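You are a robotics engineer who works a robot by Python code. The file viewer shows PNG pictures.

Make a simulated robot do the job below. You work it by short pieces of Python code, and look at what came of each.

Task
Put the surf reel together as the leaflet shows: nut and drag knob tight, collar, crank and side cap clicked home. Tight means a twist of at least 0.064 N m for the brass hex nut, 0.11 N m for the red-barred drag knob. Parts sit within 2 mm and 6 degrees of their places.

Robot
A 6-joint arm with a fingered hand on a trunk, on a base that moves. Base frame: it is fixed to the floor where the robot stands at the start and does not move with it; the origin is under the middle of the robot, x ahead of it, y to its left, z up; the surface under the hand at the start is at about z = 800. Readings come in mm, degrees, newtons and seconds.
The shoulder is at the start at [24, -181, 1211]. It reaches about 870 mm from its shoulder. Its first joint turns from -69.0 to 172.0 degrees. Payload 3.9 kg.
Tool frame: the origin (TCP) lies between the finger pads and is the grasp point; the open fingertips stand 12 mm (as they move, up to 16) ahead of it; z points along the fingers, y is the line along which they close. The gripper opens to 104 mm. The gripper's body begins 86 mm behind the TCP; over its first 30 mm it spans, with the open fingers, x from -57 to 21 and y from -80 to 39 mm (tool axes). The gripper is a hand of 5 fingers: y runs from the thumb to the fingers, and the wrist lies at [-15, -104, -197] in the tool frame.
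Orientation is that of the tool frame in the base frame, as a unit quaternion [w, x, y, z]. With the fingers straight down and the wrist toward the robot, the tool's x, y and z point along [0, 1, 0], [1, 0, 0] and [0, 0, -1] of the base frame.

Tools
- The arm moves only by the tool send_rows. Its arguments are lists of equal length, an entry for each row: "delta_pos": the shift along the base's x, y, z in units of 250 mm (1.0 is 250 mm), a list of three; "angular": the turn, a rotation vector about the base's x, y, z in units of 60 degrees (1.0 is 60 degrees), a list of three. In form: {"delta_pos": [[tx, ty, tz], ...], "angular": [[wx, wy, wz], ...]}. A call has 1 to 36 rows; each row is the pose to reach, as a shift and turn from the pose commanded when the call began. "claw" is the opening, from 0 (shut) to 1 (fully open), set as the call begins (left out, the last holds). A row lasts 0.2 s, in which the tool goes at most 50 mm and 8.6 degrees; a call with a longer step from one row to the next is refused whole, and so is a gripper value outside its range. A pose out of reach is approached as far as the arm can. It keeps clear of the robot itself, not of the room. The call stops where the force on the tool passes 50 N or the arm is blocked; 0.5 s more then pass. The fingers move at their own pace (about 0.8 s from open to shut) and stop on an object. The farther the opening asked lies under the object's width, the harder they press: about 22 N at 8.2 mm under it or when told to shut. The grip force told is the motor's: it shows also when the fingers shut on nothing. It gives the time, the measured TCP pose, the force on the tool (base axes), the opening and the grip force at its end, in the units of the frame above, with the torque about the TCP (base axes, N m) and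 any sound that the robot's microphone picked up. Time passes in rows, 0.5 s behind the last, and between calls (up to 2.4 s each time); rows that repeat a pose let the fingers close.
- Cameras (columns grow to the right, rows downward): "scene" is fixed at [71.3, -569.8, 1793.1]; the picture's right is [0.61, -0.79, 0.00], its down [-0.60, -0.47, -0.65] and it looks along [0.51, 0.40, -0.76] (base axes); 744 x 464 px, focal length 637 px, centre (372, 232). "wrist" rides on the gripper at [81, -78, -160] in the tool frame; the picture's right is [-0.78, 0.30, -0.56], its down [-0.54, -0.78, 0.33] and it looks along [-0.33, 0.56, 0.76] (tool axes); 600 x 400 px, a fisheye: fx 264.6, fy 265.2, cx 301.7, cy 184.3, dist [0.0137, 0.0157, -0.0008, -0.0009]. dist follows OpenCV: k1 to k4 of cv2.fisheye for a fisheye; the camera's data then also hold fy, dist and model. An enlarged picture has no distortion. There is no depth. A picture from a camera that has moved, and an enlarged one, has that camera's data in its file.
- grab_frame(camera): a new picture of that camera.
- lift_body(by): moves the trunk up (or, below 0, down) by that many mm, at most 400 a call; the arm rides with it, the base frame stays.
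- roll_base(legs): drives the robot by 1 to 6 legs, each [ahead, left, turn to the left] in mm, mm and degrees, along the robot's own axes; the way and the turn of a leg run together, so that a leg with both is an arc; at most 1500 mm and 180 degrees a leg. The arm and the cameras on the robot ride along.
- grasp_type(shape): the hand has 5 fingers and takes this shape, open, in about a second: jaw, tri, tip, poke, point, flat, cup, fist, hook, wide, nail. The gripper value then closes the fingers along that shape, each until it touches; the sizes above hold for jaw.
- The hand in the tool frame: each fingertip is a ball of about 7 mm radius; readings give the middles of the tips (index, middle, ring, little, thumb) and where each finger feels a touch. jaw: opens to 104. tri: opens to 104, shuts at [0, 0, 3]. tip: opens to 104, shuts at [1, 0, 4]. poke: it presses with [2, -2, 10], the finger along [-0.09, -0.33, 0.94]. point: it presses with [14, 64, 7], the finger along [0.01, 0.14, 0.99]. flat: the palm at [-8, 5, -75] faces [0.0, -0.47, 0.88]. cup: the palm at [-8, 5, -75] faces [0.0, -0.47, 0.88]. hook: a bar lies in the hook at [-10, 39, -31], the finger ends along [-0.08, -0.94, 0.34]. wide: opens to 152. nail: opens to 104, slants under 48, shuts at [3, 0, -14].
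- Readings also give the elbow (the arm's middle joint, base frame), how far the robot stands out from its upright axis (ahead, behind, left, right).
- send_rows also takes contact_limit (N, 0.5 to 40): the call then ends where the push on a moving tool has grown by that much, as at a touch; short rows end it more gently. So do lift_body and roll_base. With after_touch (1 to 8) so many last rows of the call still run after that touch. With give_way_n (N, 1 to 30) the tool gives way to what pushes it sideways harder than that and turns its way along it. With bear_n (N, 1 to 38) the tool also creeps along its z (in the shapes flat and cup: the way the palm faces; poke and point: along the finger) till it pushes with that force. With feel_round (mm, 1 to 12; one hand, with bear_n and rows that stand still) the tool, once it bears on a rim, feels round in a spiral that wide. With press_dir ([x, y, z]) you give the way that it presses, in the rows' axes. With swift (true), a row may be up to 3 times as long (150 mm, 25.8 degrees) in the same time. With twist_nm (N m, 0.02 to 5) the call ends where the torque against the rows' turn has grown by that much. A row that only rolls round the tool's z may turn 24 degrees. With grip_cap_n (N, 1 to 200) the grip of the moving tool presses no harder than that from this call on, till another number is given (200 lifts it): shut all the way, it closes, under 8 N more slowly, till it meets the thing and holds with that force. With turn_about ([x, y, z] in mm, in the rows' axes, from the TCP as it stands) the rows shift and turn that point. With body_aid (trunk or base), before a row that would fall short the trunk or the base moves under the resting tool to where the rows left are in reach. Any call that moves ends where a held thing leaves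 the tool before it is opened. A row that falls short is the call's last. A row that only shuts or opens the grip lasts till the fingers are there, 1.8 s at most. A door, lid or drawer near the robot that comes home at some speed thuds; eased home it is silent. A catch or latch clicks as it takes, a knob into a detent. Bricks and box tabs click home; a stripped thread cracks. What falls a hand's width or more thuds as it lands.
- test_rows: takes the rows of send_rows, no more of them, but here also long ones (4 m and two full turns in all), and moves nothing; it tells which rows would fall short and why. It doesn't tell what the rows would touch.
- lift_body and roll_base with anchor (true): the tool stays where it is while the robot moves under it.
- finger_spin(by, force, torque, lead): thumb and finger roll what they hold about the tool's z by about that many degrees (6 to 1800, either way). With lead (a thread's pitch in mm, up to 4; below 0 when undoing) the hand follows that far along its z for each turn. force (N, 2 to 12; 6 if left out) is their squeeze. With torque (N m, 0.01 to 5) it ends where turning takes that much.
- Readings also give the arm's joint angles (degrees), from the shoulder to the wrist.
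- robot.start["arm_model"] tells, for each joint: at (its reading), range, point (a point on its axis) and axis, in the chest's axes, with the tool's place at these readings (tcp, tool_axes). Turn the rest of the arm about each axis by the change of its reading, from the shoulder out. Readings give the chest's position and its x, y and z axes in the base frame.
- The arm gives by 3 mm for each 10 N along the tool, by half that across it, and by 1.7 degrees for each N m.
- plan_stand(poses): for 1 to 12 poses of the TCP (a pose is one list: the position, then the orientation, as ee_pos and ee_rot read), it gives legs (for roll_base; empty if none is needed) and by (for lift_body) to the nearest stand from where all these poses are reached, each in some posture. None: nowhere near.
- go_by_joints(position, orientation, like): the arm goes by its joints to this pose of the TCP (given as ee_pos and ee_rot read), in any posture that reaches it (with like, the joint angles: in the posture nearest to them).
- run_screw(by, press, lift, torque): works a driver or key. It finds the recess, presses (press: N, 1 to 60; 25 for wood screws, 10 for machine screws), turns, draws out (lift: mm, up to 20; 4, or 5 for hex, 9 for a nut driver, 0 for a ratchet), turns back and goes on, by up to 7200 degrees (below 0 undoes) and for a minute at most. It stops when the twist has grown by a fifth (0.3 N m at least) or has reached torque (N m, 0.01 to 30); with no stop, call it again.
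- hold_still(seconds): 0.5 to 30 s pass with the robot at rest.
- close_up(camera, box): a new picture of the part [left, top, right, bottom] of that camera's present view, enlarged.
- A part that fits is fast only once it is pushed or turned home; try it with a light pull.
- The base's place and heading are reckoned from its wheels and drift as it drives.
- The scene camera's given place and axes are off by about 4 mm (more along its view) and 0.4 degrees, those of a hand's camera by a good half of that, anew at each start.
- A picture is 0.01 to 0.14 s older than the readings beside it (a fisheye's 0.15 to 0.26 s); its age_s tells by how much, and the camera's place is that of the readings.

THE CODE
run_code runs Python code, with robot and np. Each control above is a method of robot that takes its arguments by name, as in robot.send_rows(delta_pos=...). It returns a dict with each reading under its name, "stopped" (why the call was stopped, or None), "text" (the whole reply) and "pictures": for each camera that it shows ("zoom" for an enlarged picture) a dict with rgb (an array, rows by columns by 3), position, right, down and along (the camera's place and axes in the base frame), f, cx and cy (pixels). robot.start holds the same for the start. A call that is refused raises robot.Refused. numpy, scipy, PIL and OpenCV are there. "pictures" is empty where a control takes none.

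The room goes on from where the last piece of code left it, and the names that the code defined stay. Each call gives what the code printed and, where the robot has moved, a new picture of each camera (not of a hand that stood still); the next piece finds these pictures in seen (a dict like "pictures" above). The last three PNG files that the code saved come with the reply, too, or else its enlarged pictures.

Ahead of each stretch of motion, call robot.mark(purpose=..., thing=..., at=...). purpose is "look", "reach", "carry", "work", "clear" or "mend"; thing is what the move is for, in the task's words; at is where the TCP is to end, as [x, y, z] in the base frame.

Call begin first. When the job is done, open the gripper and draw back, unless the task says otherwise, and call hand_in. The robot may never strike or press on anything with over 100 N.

Request:
begin()

```text
The code runs in /workdir/runs/start0.
time: 0.0
ee_pos: [298.3, -581.1, 1308.0]
ee_rot: [-0.001, 0.707, 0.707, 0.0]
force: [-0.2, -0.5, 0.4]
torque: [-0.03, 0.05, 0.0]
gripper_width: 103.9
grasp_force: 0.1
shape: jaw
fingertips: [[6.0, 58.1, 2.9], [-10.6, 59.3, 3.7], [-28.3, 59.4, -0.3], [-43.1, 56.9, -19.4], [-0.3, -59.1, 1.8]]
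joint angles: [51.7, 101.4, 0.0, 91.2, 101.5, -101.4, 1.1]
elbow: [-4.1, -506.5, 1276.8]
trunk travel left (down, up): [-316.0, 141.0]
robot x, y, heading: [-0.9, 0.3, -0.1]
stands out: [373.0, 284.0, 284.0, 644.0]
chest position: [-16.1, -5.4, 1212.1]
chest axes: [[0.9986, 0.0002, -0.0535], [0.0, 1.0, 0.0044], [0.0535, -0.0044, 0.9986]]
at 0 s; pictures: scene, wrist
```

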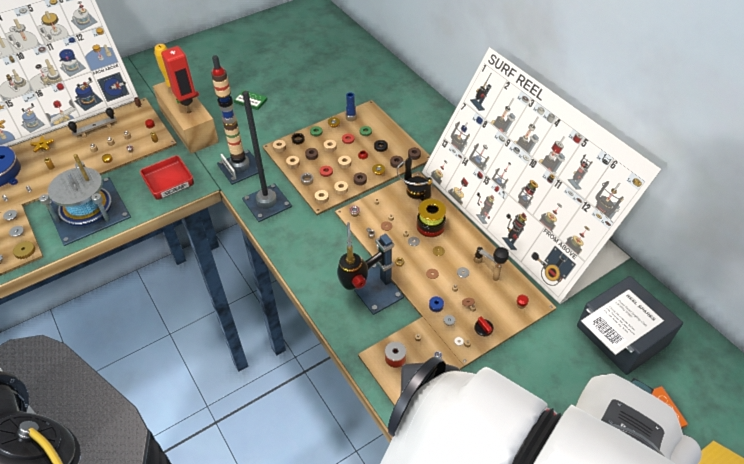

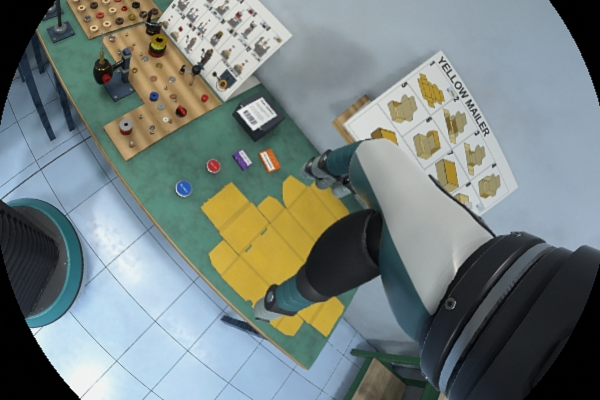

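```python
import numpy as np
from PIL import Image
print(robot.start.keys())
print(robot.start['arm_model'])
for k,v in robot.start['pictures'].items():
    print(k,{a:b for a,b in v.items() if a!='rgb'})
r=robot.close_up(camera='scene',box=[420,40,670,310])
print(r.keys()); 
z=r['pictures']['zoom']; print(z['rgb'].shape,{a:b for a,b in z.items() if a!='rgb'})
```

```text
dict_keys(['stopped', 'text', 'time', 'ee_pos', 'ee_rot', 'force', 'torque', 'gripper_width', 'grasp_force', 'shape', 'fingertips', 'joint angles', 'elbow', 'trunk travel left (down, up)', 'robot x, y, heading', 'stands out', 'chest position', 'chest axes', 'pictures', 'arm_model'])
{'at': [51.7, 101.4, 0.0, 91.25, 101.5, -101.39, 1.09], 'range': [[-66.0, 170.0], [-23.0, 147.0], [0.0, 0.0], [2.0, 144.0], [-164.0, 164.0], [-115.0, 115.0], [-172.0, 172.0]], 'point': [[40.1, -106.2, 1.6], [40.1, -175.9, 1.9], [24.7, -273.2, 14.5], [7.2, -500.0, 67.3], [63.4, -526.9, 147.4], [192.7, -583.5, 309.7], [228.1, -583.9, 267.6]], 'axis': [[-0.0002, -1.0, 0.0044], [-0.6199, -0.0033, -0.7847], [0.0, 0.0, 0.0], [-0.7691, 0.2005, 0.6068], [0.6232, 0.0246, 0.7817], [0.0144, -0.9997, 0.02], [0.6435, -0.0061, -0.7655]], 'slides': [False, False, False, False, False, False, False], 'tcp': [307.5, -570.0, 118.2], 'tool_axes': [[0.0002, 1.0, -0.0078], [0.9986, 0.0002, 0.0532], [0.0532, -0.0078, -0.9986]]}
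scene {'position': array([  71.3, -569.8, 1793.1]), 'right': array([ 0.6122, -0.7907,  0.    ]), 'down': array([-0.6005, -0.465 , -0.6505]), 'along': array([ 0.5143,  0.3982, -0.7595]), 'f': 637.4, 'cx': 372.0, 'cy': 232.0, 'age_s': 0.083}
wrist {'position': array([ 219.2, -500.7, 1468.7]), 'right': array([ 0.2969, -0.7761,  0.5564]), 'down': array([-0.7761, -0.5356, -0.333 ]), 'along': array([ 0.5564, -0.3328, -0.7614]), 'f': 264.6, 'cx': 301.7, 'cy': 184.3, 'fy': 265.2, 'dist': array([ 0.0137,  0.0157, -0.0008, -0.0009]), 'model': 'fisheye', 'age_s': 0.176}
dict_keys(['stopped', 'text', '1.72 times; it has an f, cx and cy of its own', 'pictures'])
(464, 744, 3) {'position': array([  71.3, -569.8, 1793.1]), 'right': array([ 0.6122, -0.7907,  0.    ]), 'down': array([-0.6005, -0.465 , -0.6505]), 'along': array([ 0.5143,  0.3982, -0.7595]), 'f': 1095.4, 'cx': 104.7, 'cy': 330.0, 'age_s': 0.083}
at 0 s; pictures: 002_zoom.png
```

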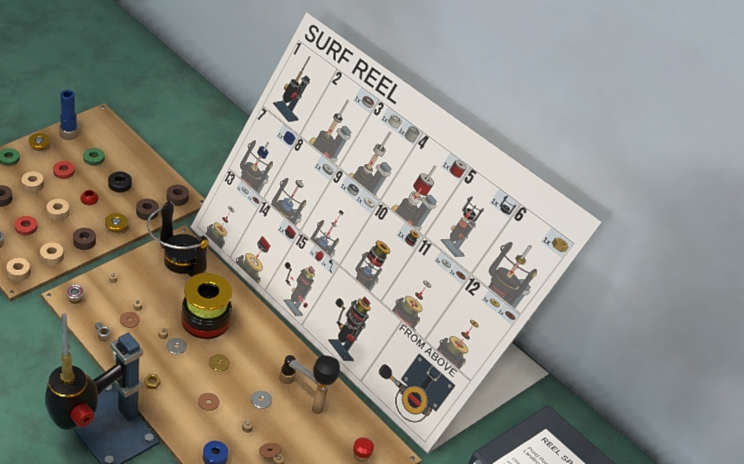

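```python
import cv2
def zoom(cam,box):
    return robot.close_up(camera=cam,box=[float(b) for b in box])['pictures']['zoom']
def ray(p,u,v):
    if p.get('model')=='fisheye':
        K=np.array([[p['f'],0,p['cx']],[0,p['fy'],p['cy']],[0,0,1.]])
        x,y=cv2.fisheye.undistortPoints(np.array([[[u,v]]],float),K,np.array(p['dist'],float))[0,0]
    else:
        x=(u-p['cx'])/p['f']; y=(v-p['cy'])/p.get('fy',p['f'])
    d=np.array(p['along'])+x*np.array(p['right'])+y*np.array(p['down'])
    return np.array(p['position'],float),d/np.linalg.norm(d)
def onz(p,u,v,z):
    o,d=ray(p,u,v); return o+d*(z-o[2])/d[2]
def proj(p,P):
    P=np.atleast_2d(np.array(P,float))-p['position']
    c=np.stack([P@p['right'],P@p['down'],P@p['along']],1)
    if p.get('model')=='fisheye':
        r=np.hypot(c[:,0],c[:,1]); th=np.arctan2(r,c[:,2]); k=p['dist']
        td=th*(1+k[0]*th**2+k[1]*th**4+k[2]*th**6+k[3]*th**8)
        s=td/np.maximum(r,1e-9)
        return np.stack([p['f']*c[:,0]*s+p['cx'],p['fy']*c[:,1]*s+p['cy']],1)
    return np.stack([p['f']*c[:,0]/c[:,2]+p['cx'],p.get('fy',p['f'])*c[:,1]/c[:,2]+p['cy']],1)
S0=robot.start['pictures']['scene']
def mosaic(box,S=6):
    l,t,r,b=box
    out=np.zeros((int((b-t)*S),int((r-l)*S),3),np.uint8)
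    w=744/S;h=464/S
    y=t
    while y<b:
        x=l
        while x<r:
            x0=min(x,744-w);y0=min(y,464-h)
            z=zoom('scene',[x0,y0,x0+w,y0+h])
            s=z['f']/S0['f']
            # out(u,v) -> scene px -> zoom px
            U,V=np.meshgrid(np.arange(out.shape[1]),np.arange(out.shape[0]))
            su=l+U/S; sv=t+V/S
            mu=((su-372)*s+z['cx']).astype(np.float32); mv=((sv-232)*s+z['cy']).astype(np.float32)
            m=(mu>=1)&(mu<=742)&(mv>=1)&(mv<=462)
            im=cv2.remap(z['rgb'],mu,mv,cv2.INTER_CUBIC)
            out[m]=im[m]
            x+=w-4
        y+=h-4
    p=dict(S0); p['rgb']=out; p['f']=S0['f']*S; p['cx']=(372-l)*S; p['cy']=(232-t)*S
    return p
L=mosaic([420,40,665,305])
src=(np.array([[489,47],[661,169],[561,302],[424,171]])-[420,40])*6
W,H=1800,1300
M=cv2.getPerspectiveTransform(src.astype(np.float32),np.array([[0,0],[W,0],[W,H],[0,H]],np.float32))
LR=cv2.warpPerspective(L['rgb'],M,(W,H),flags=cv2.INTER_CUBIC)
Image.fromarray(LR).save('leaf.png')
```

```text
at 0 s; pictures: leaf.png
```

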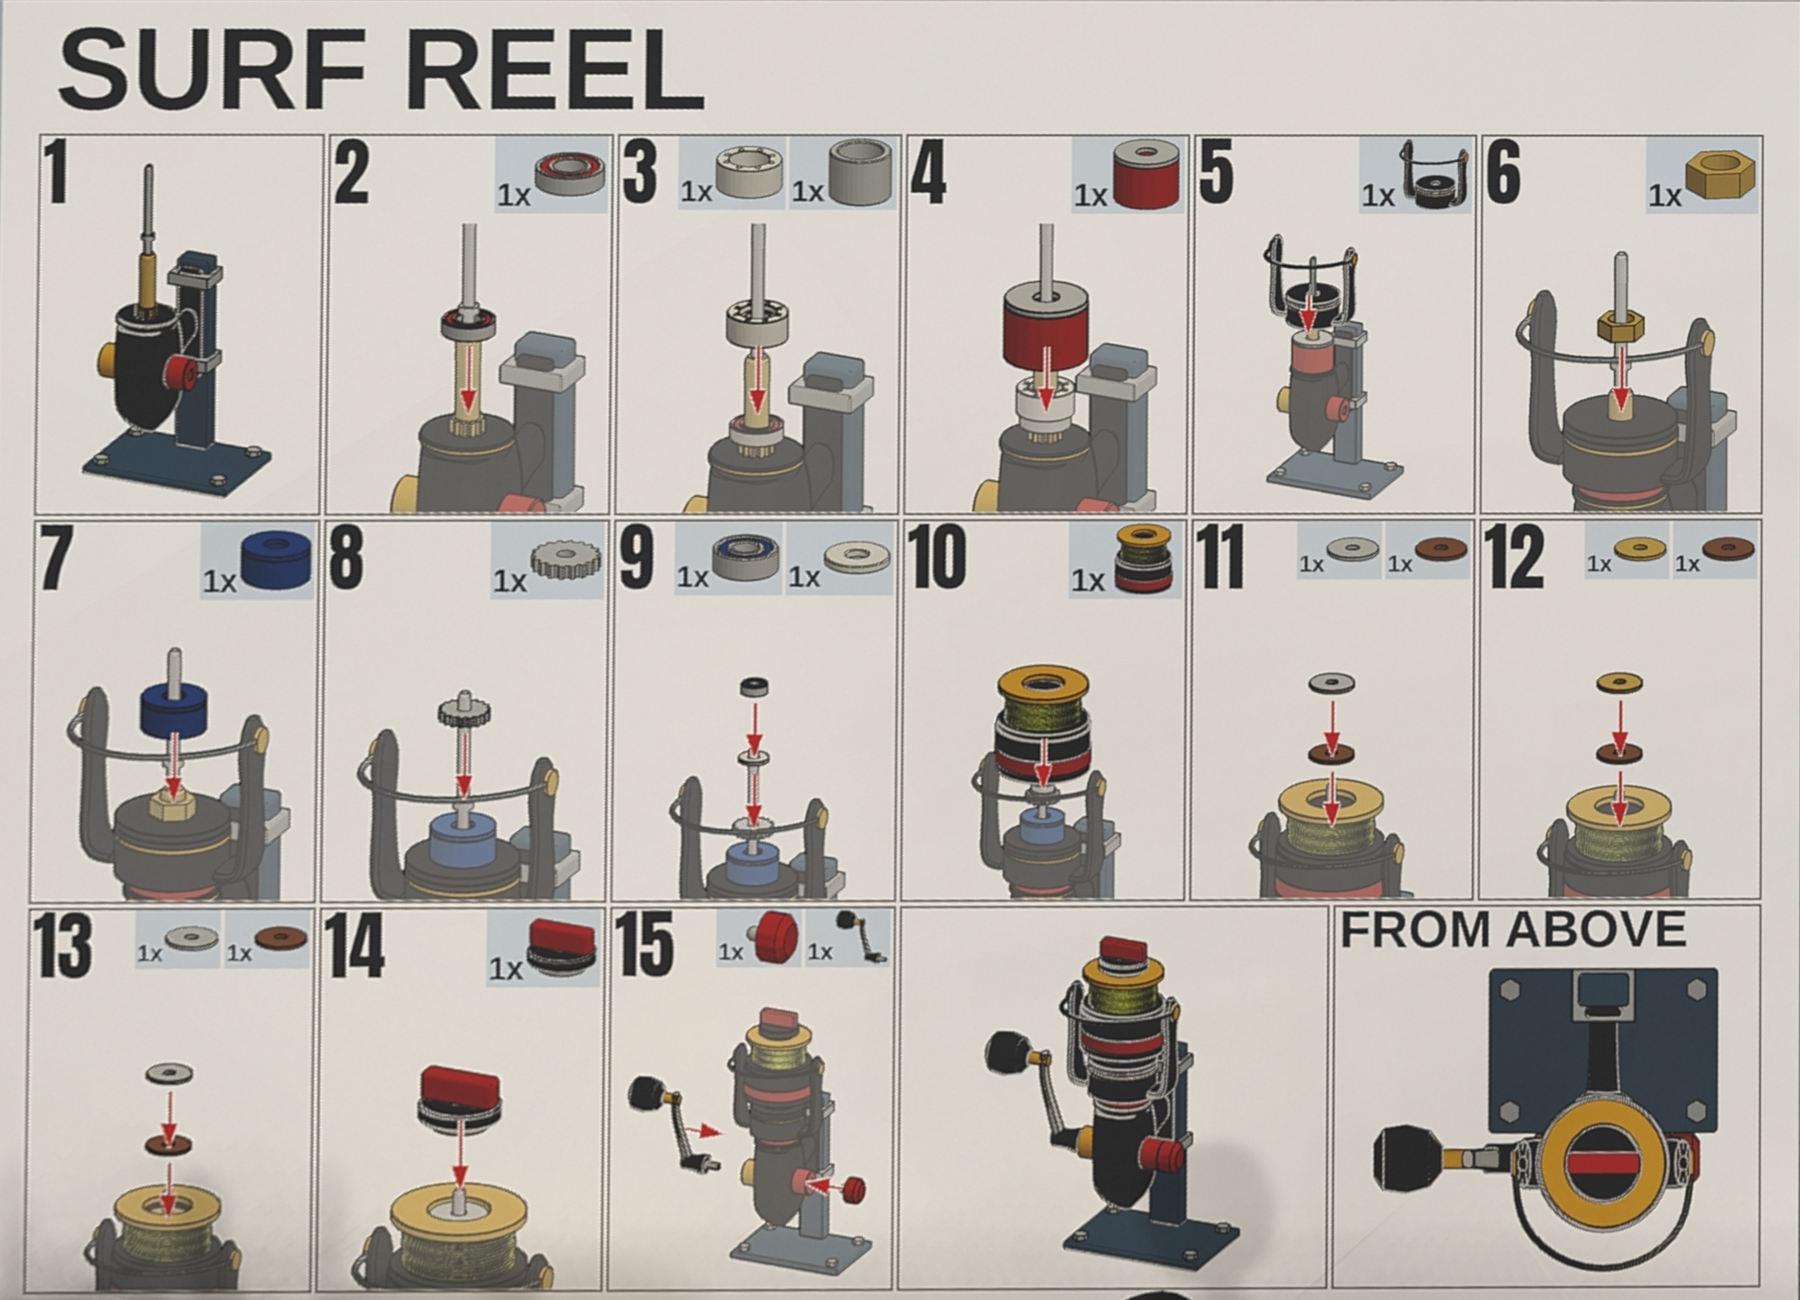

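```python
B=mosaic([320,150,570,400])
Image.fromarray(B['rgb']).save('board.png')
W,H=3600,2600
M=cv2.getPerspectiveTransform(src.astype(np.float32),np.array([[0,0],[W,0],[W,H],[0,H]],np.float32))
LR=cv2.warpPerspective(L['rgb'],M,(W,H),flags=cv2.INTER_CUBIC)
Image.fromarray(LR[250:1050,50:1850]).save('leafa.png')
Image.fromarray(LR[250:1050,1780:3560]).save('leafb.png')
```

```text
at 0 s; pictures: board.png, leafa.png, leafb.png
```

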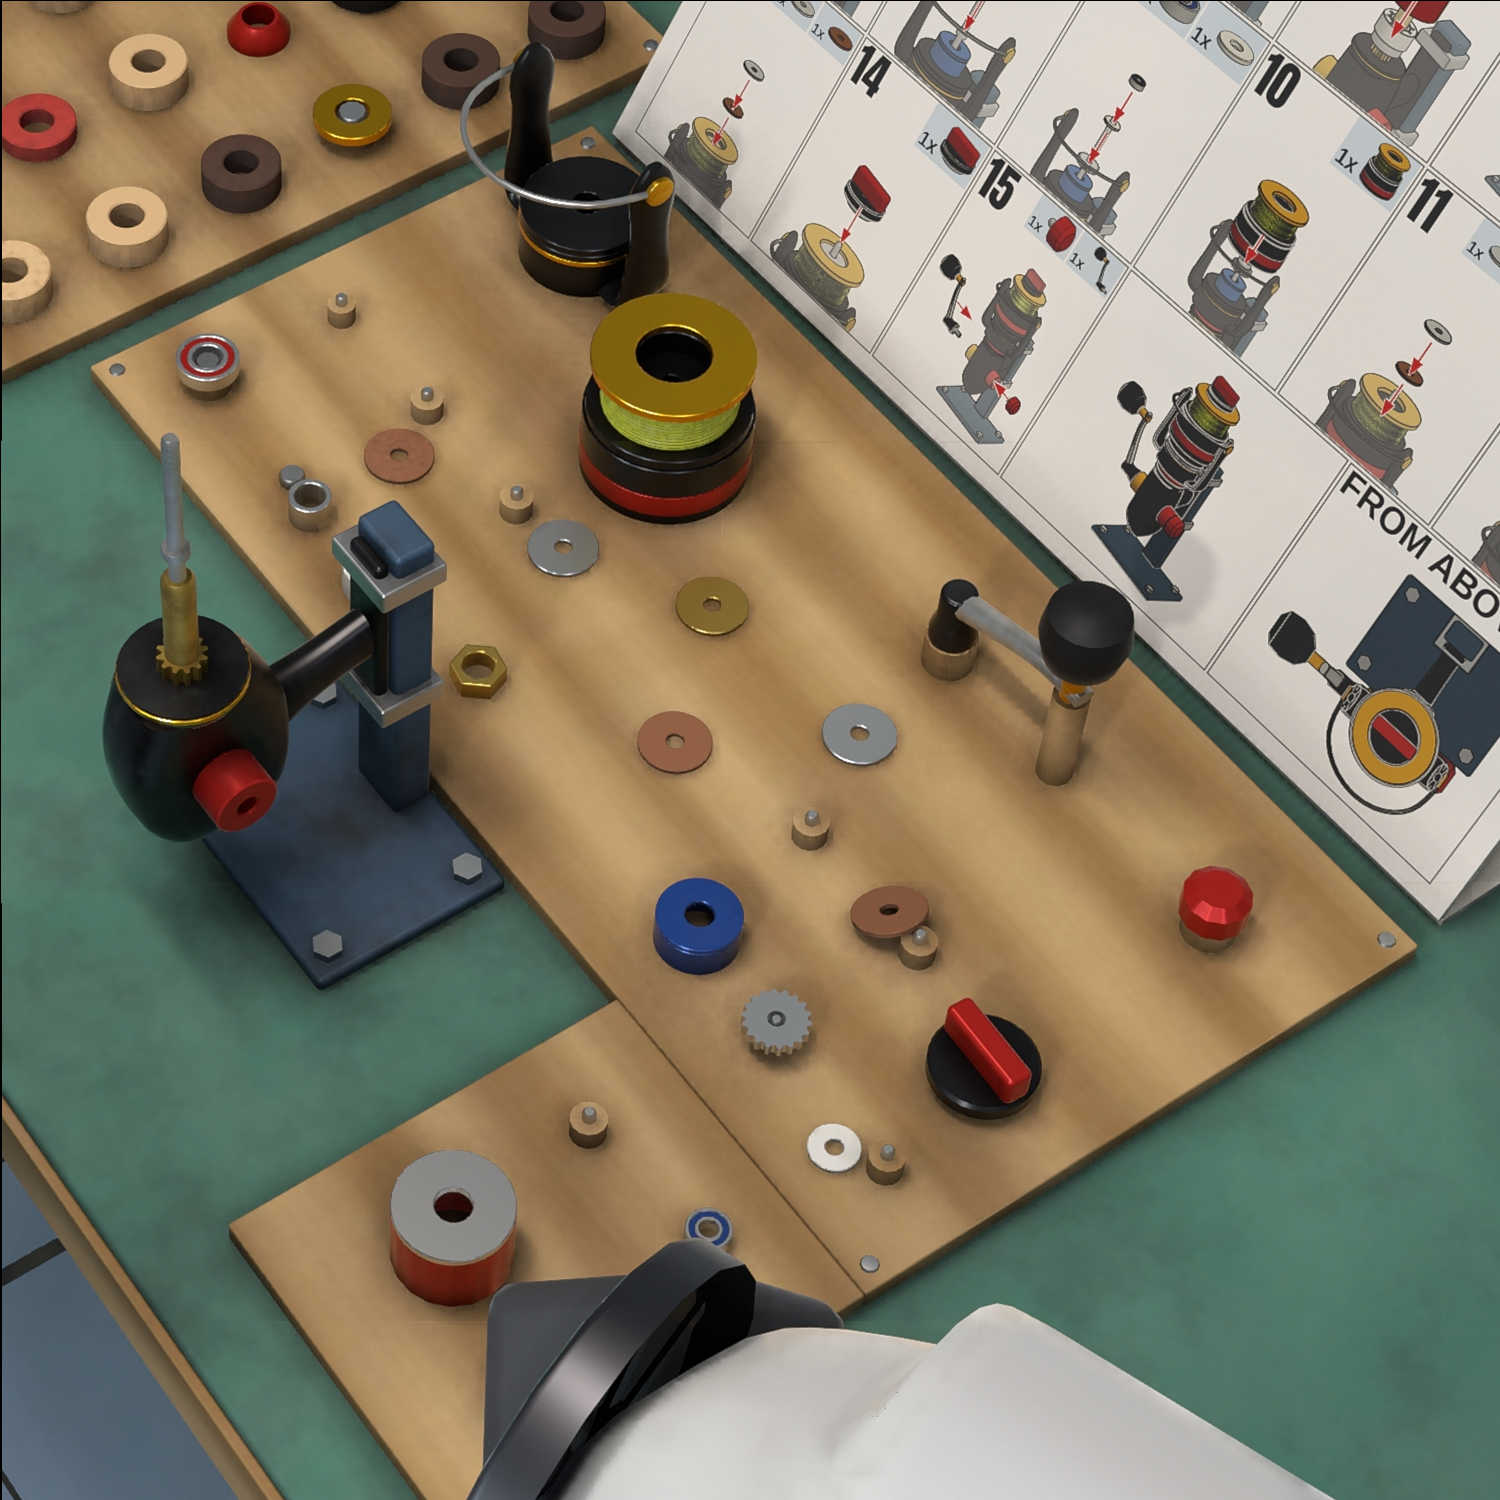

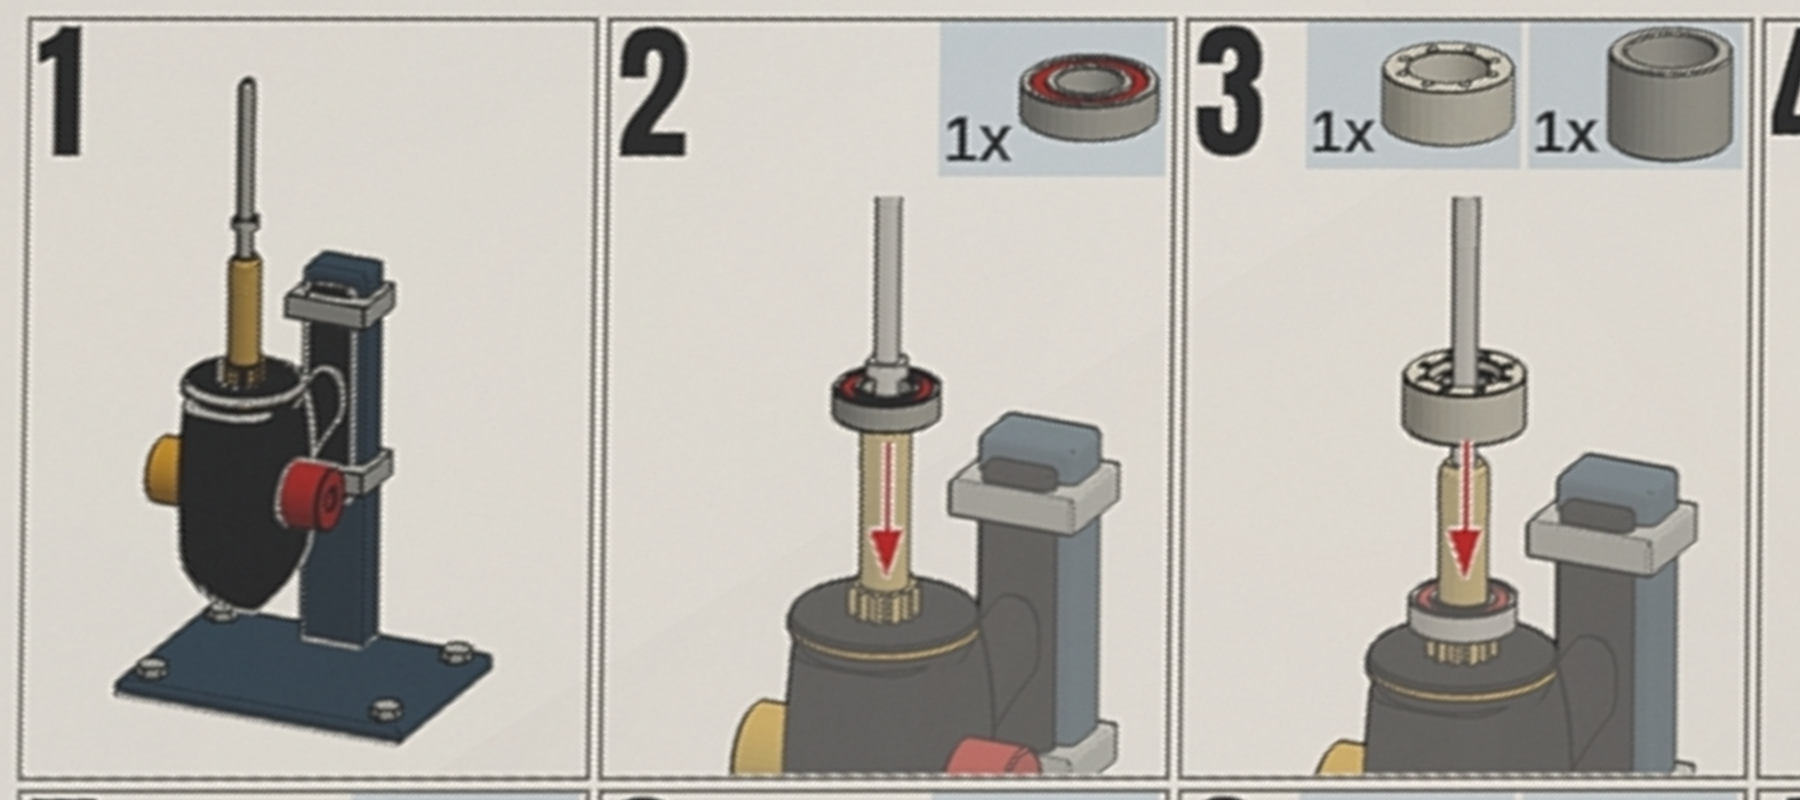

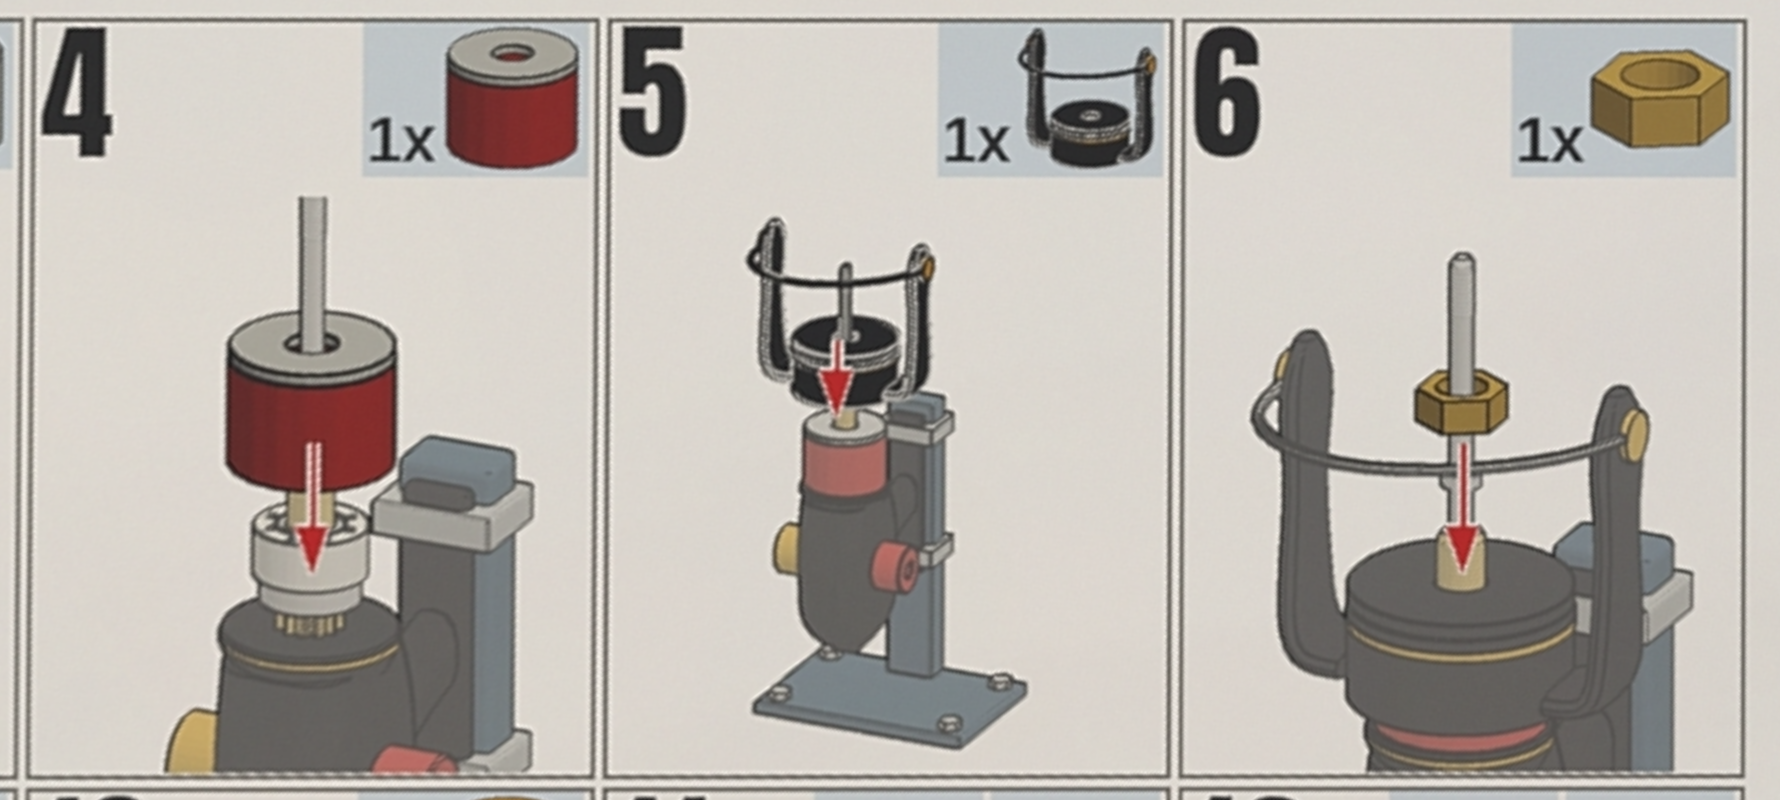

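```python
Z1=zoom('wrist',[85,10,225,165]); Image.fromarray(Z1['rgb']).save('w0.png')
print(Z1['rgb'].shape,{a:b for a,b in Z1.items() if a!='rgb'})
Image.fromarray(LR[1020:1830,50:1850]).save('leafa.png')
Image.fromarray(LR[1020:1830,1780:3560]).save('leafb.png')
for n,(u,v) in dict(c1=(92,370),c2=(592,128),c3=(1416,948),c4=(864,1297),c5=(617,1001),c6=(230,1226),nut=(478,672),w1=(399,455),w2=(563,547),w3=(712,605),w4=(675,741),w5=(859,733),white=(834,1147)).items():
    print(n,onz(B,u,v,806).round(1))
```

```text
(600, 600, 3) {'position': array([ 219.2, -500.7, 1468.7]), 'right': array([ 0.2969, -0.7761,  0.5564]), 'down': array([-0.7761, -0.5356, -0.333 ]), 'along': array([ 0.5564, -0.3328, -0.7614]), 'f': 617.2, 'cx': 784.0, 'cy': 637.6, 'age_s': 0.176}
c1 [737.   42.9 806. ]
c2 [943.3 -25.6 806. ]
c3 [ 801.8 -434.8  806. ]
c4 [ 595.7 -364.8  806. ]
c5 [ 635. -251.  806.]
c6 [ 502.1 -206.   806. ]
nut [ 711.7 -142.5  806. ]
w1 [771.2 -65.6 806. ]
w2 [ 772.1 -133.8  806. ]
w3 [ 781.9 -187.3  806. ]
w4 [ 727.8 -209.3  806. ]
w5 [ 766.8 -254.4  806. ]
white [ 632.4 -331.1  806. ]
at 0 s; pictures: w0.png, leafa.png, leafb.png
```

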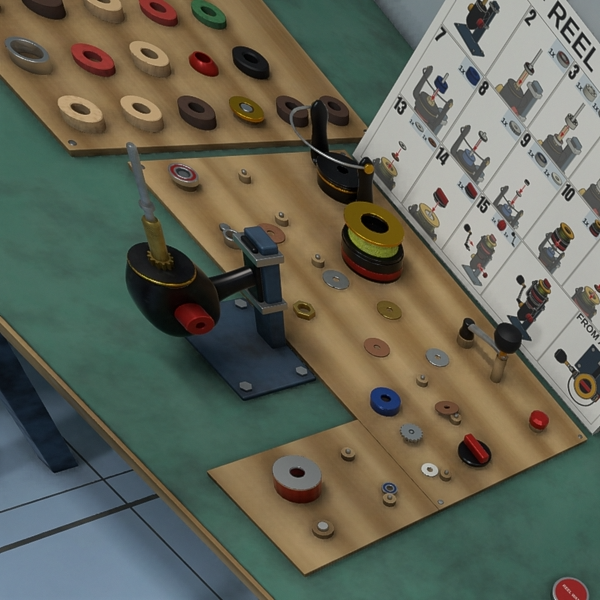

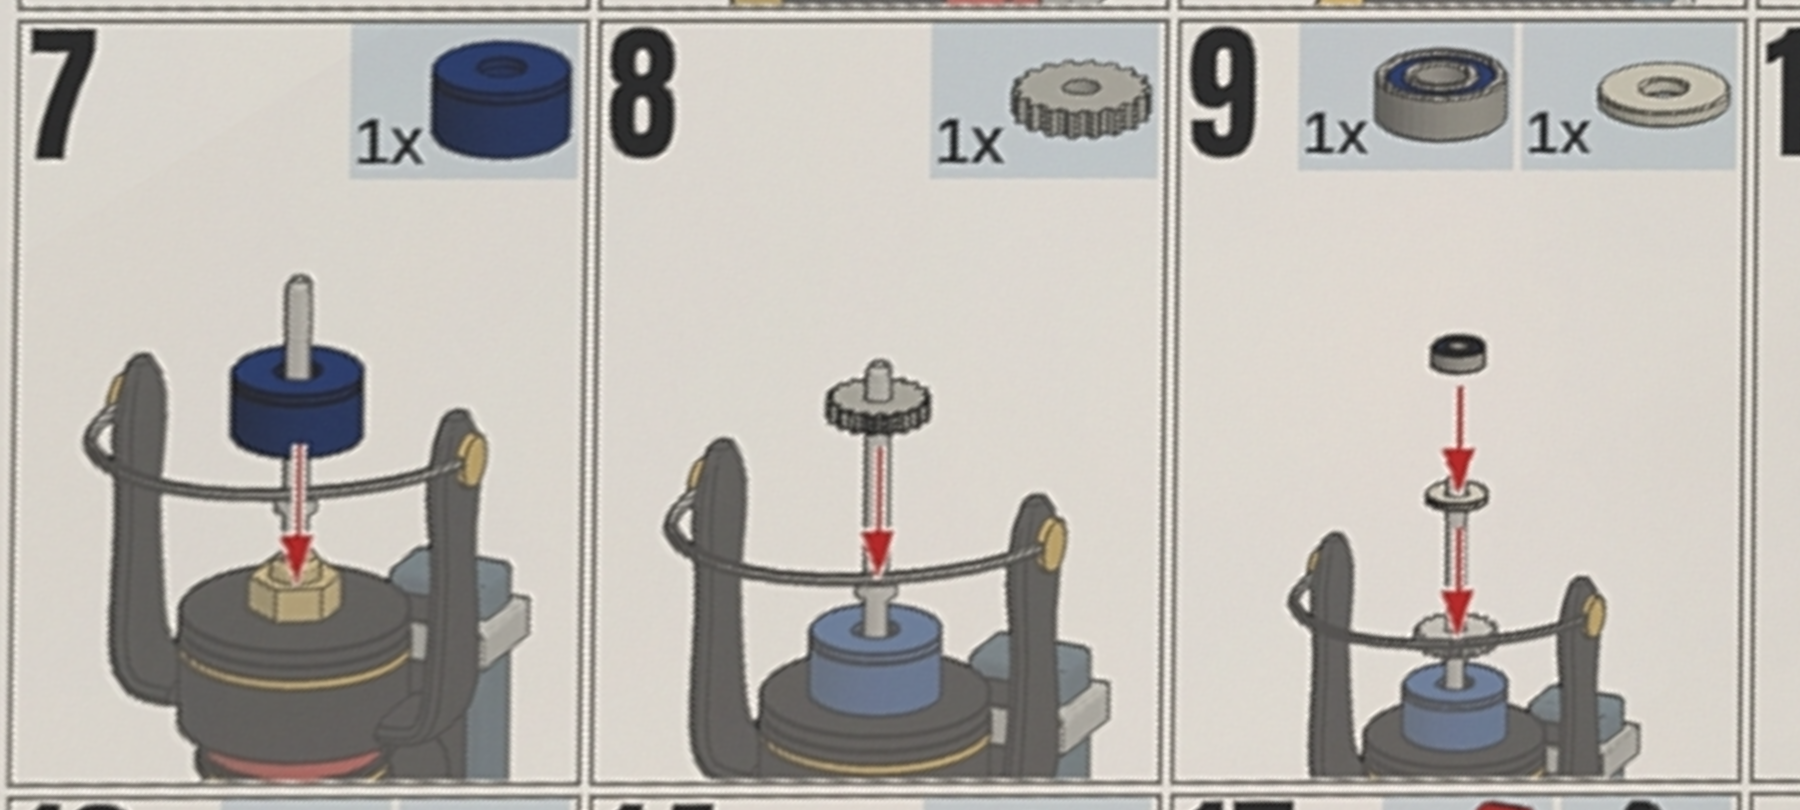

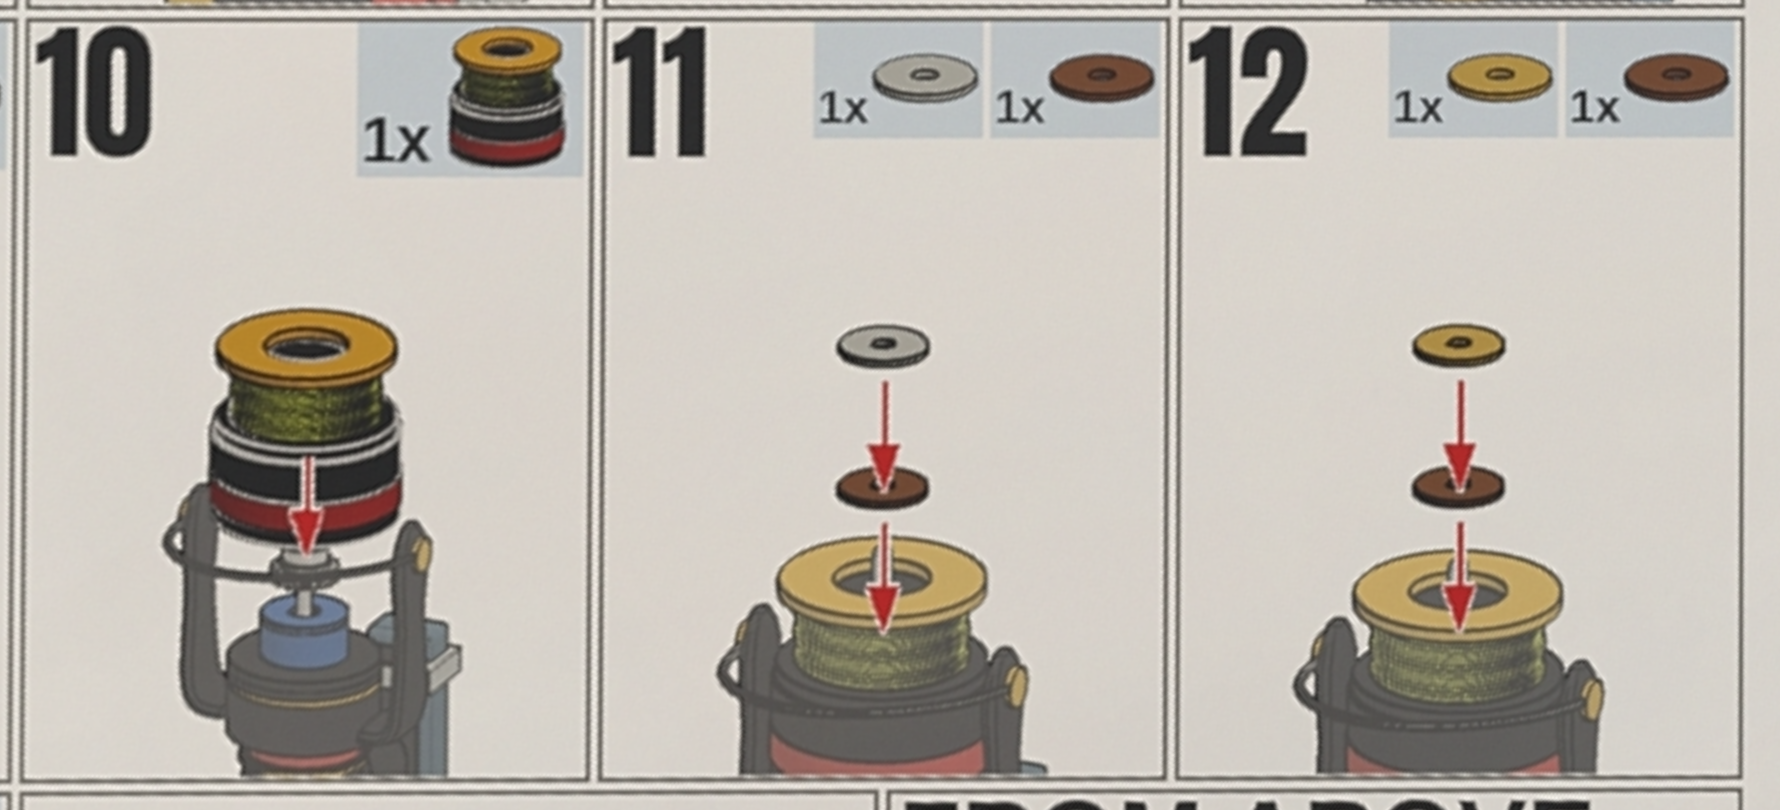

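```python
Image.fromarray(LR[1800:2600,50:1850]).save('leafa.png')
Image.fromarray(LR[1800:2600,1780:3560]).save('leafb.png')
for n,(u,v) in dict(e1=(222,193),e2=(388,432),e3=(0,285),e4=(218,191)).items():
    print(n,onz(S0,u,v,800).round(1))
for n,(u,v) in dict(p1=(322,984),p2=(502,880),b1=(327,943),b2=(467,866),b3=(322,690),postb=(398,810)).items():
    print(n,onz(B,u,v,805).round(1))
for z in (960,980,1000,1020): print(z,onz(B,170,438,z).round(1))
Z2=zoom('wrist',[85,45,145,105]); Z3=zoom('wrist',[100,95,170,165])
Image.fromarray(np.hstack([Z2['rgb'],Z3['rgb']])).save('w0.png')
```

```text
e1 [632.9 275.7 800. ]
e2 [ 423.  -330.2  800. ]
e3 [202.  432.4 800. ]
e4 [631.8 287.  800. ]
p1 [ 585.3 -175.7  805. ]
p2 [ 650.4 -196.7  805. ]
b1 [ 598.2 -167.7  805. ]
b2 [ 648.  -184.8  805. ]
b3 [ 675.3 -106.3  805. ]
postb [ 652.  -154.7  805. ]
960 [626.5 -87.8 960. ]
980 [613.2 -99.3 980. ]
1000 [ 599.9 -110.9 1000. ]
1020 [ 586.5 -122.5 1020. ]
at 0 s; pictures: leafa.png, leafb.png, w0.png
```

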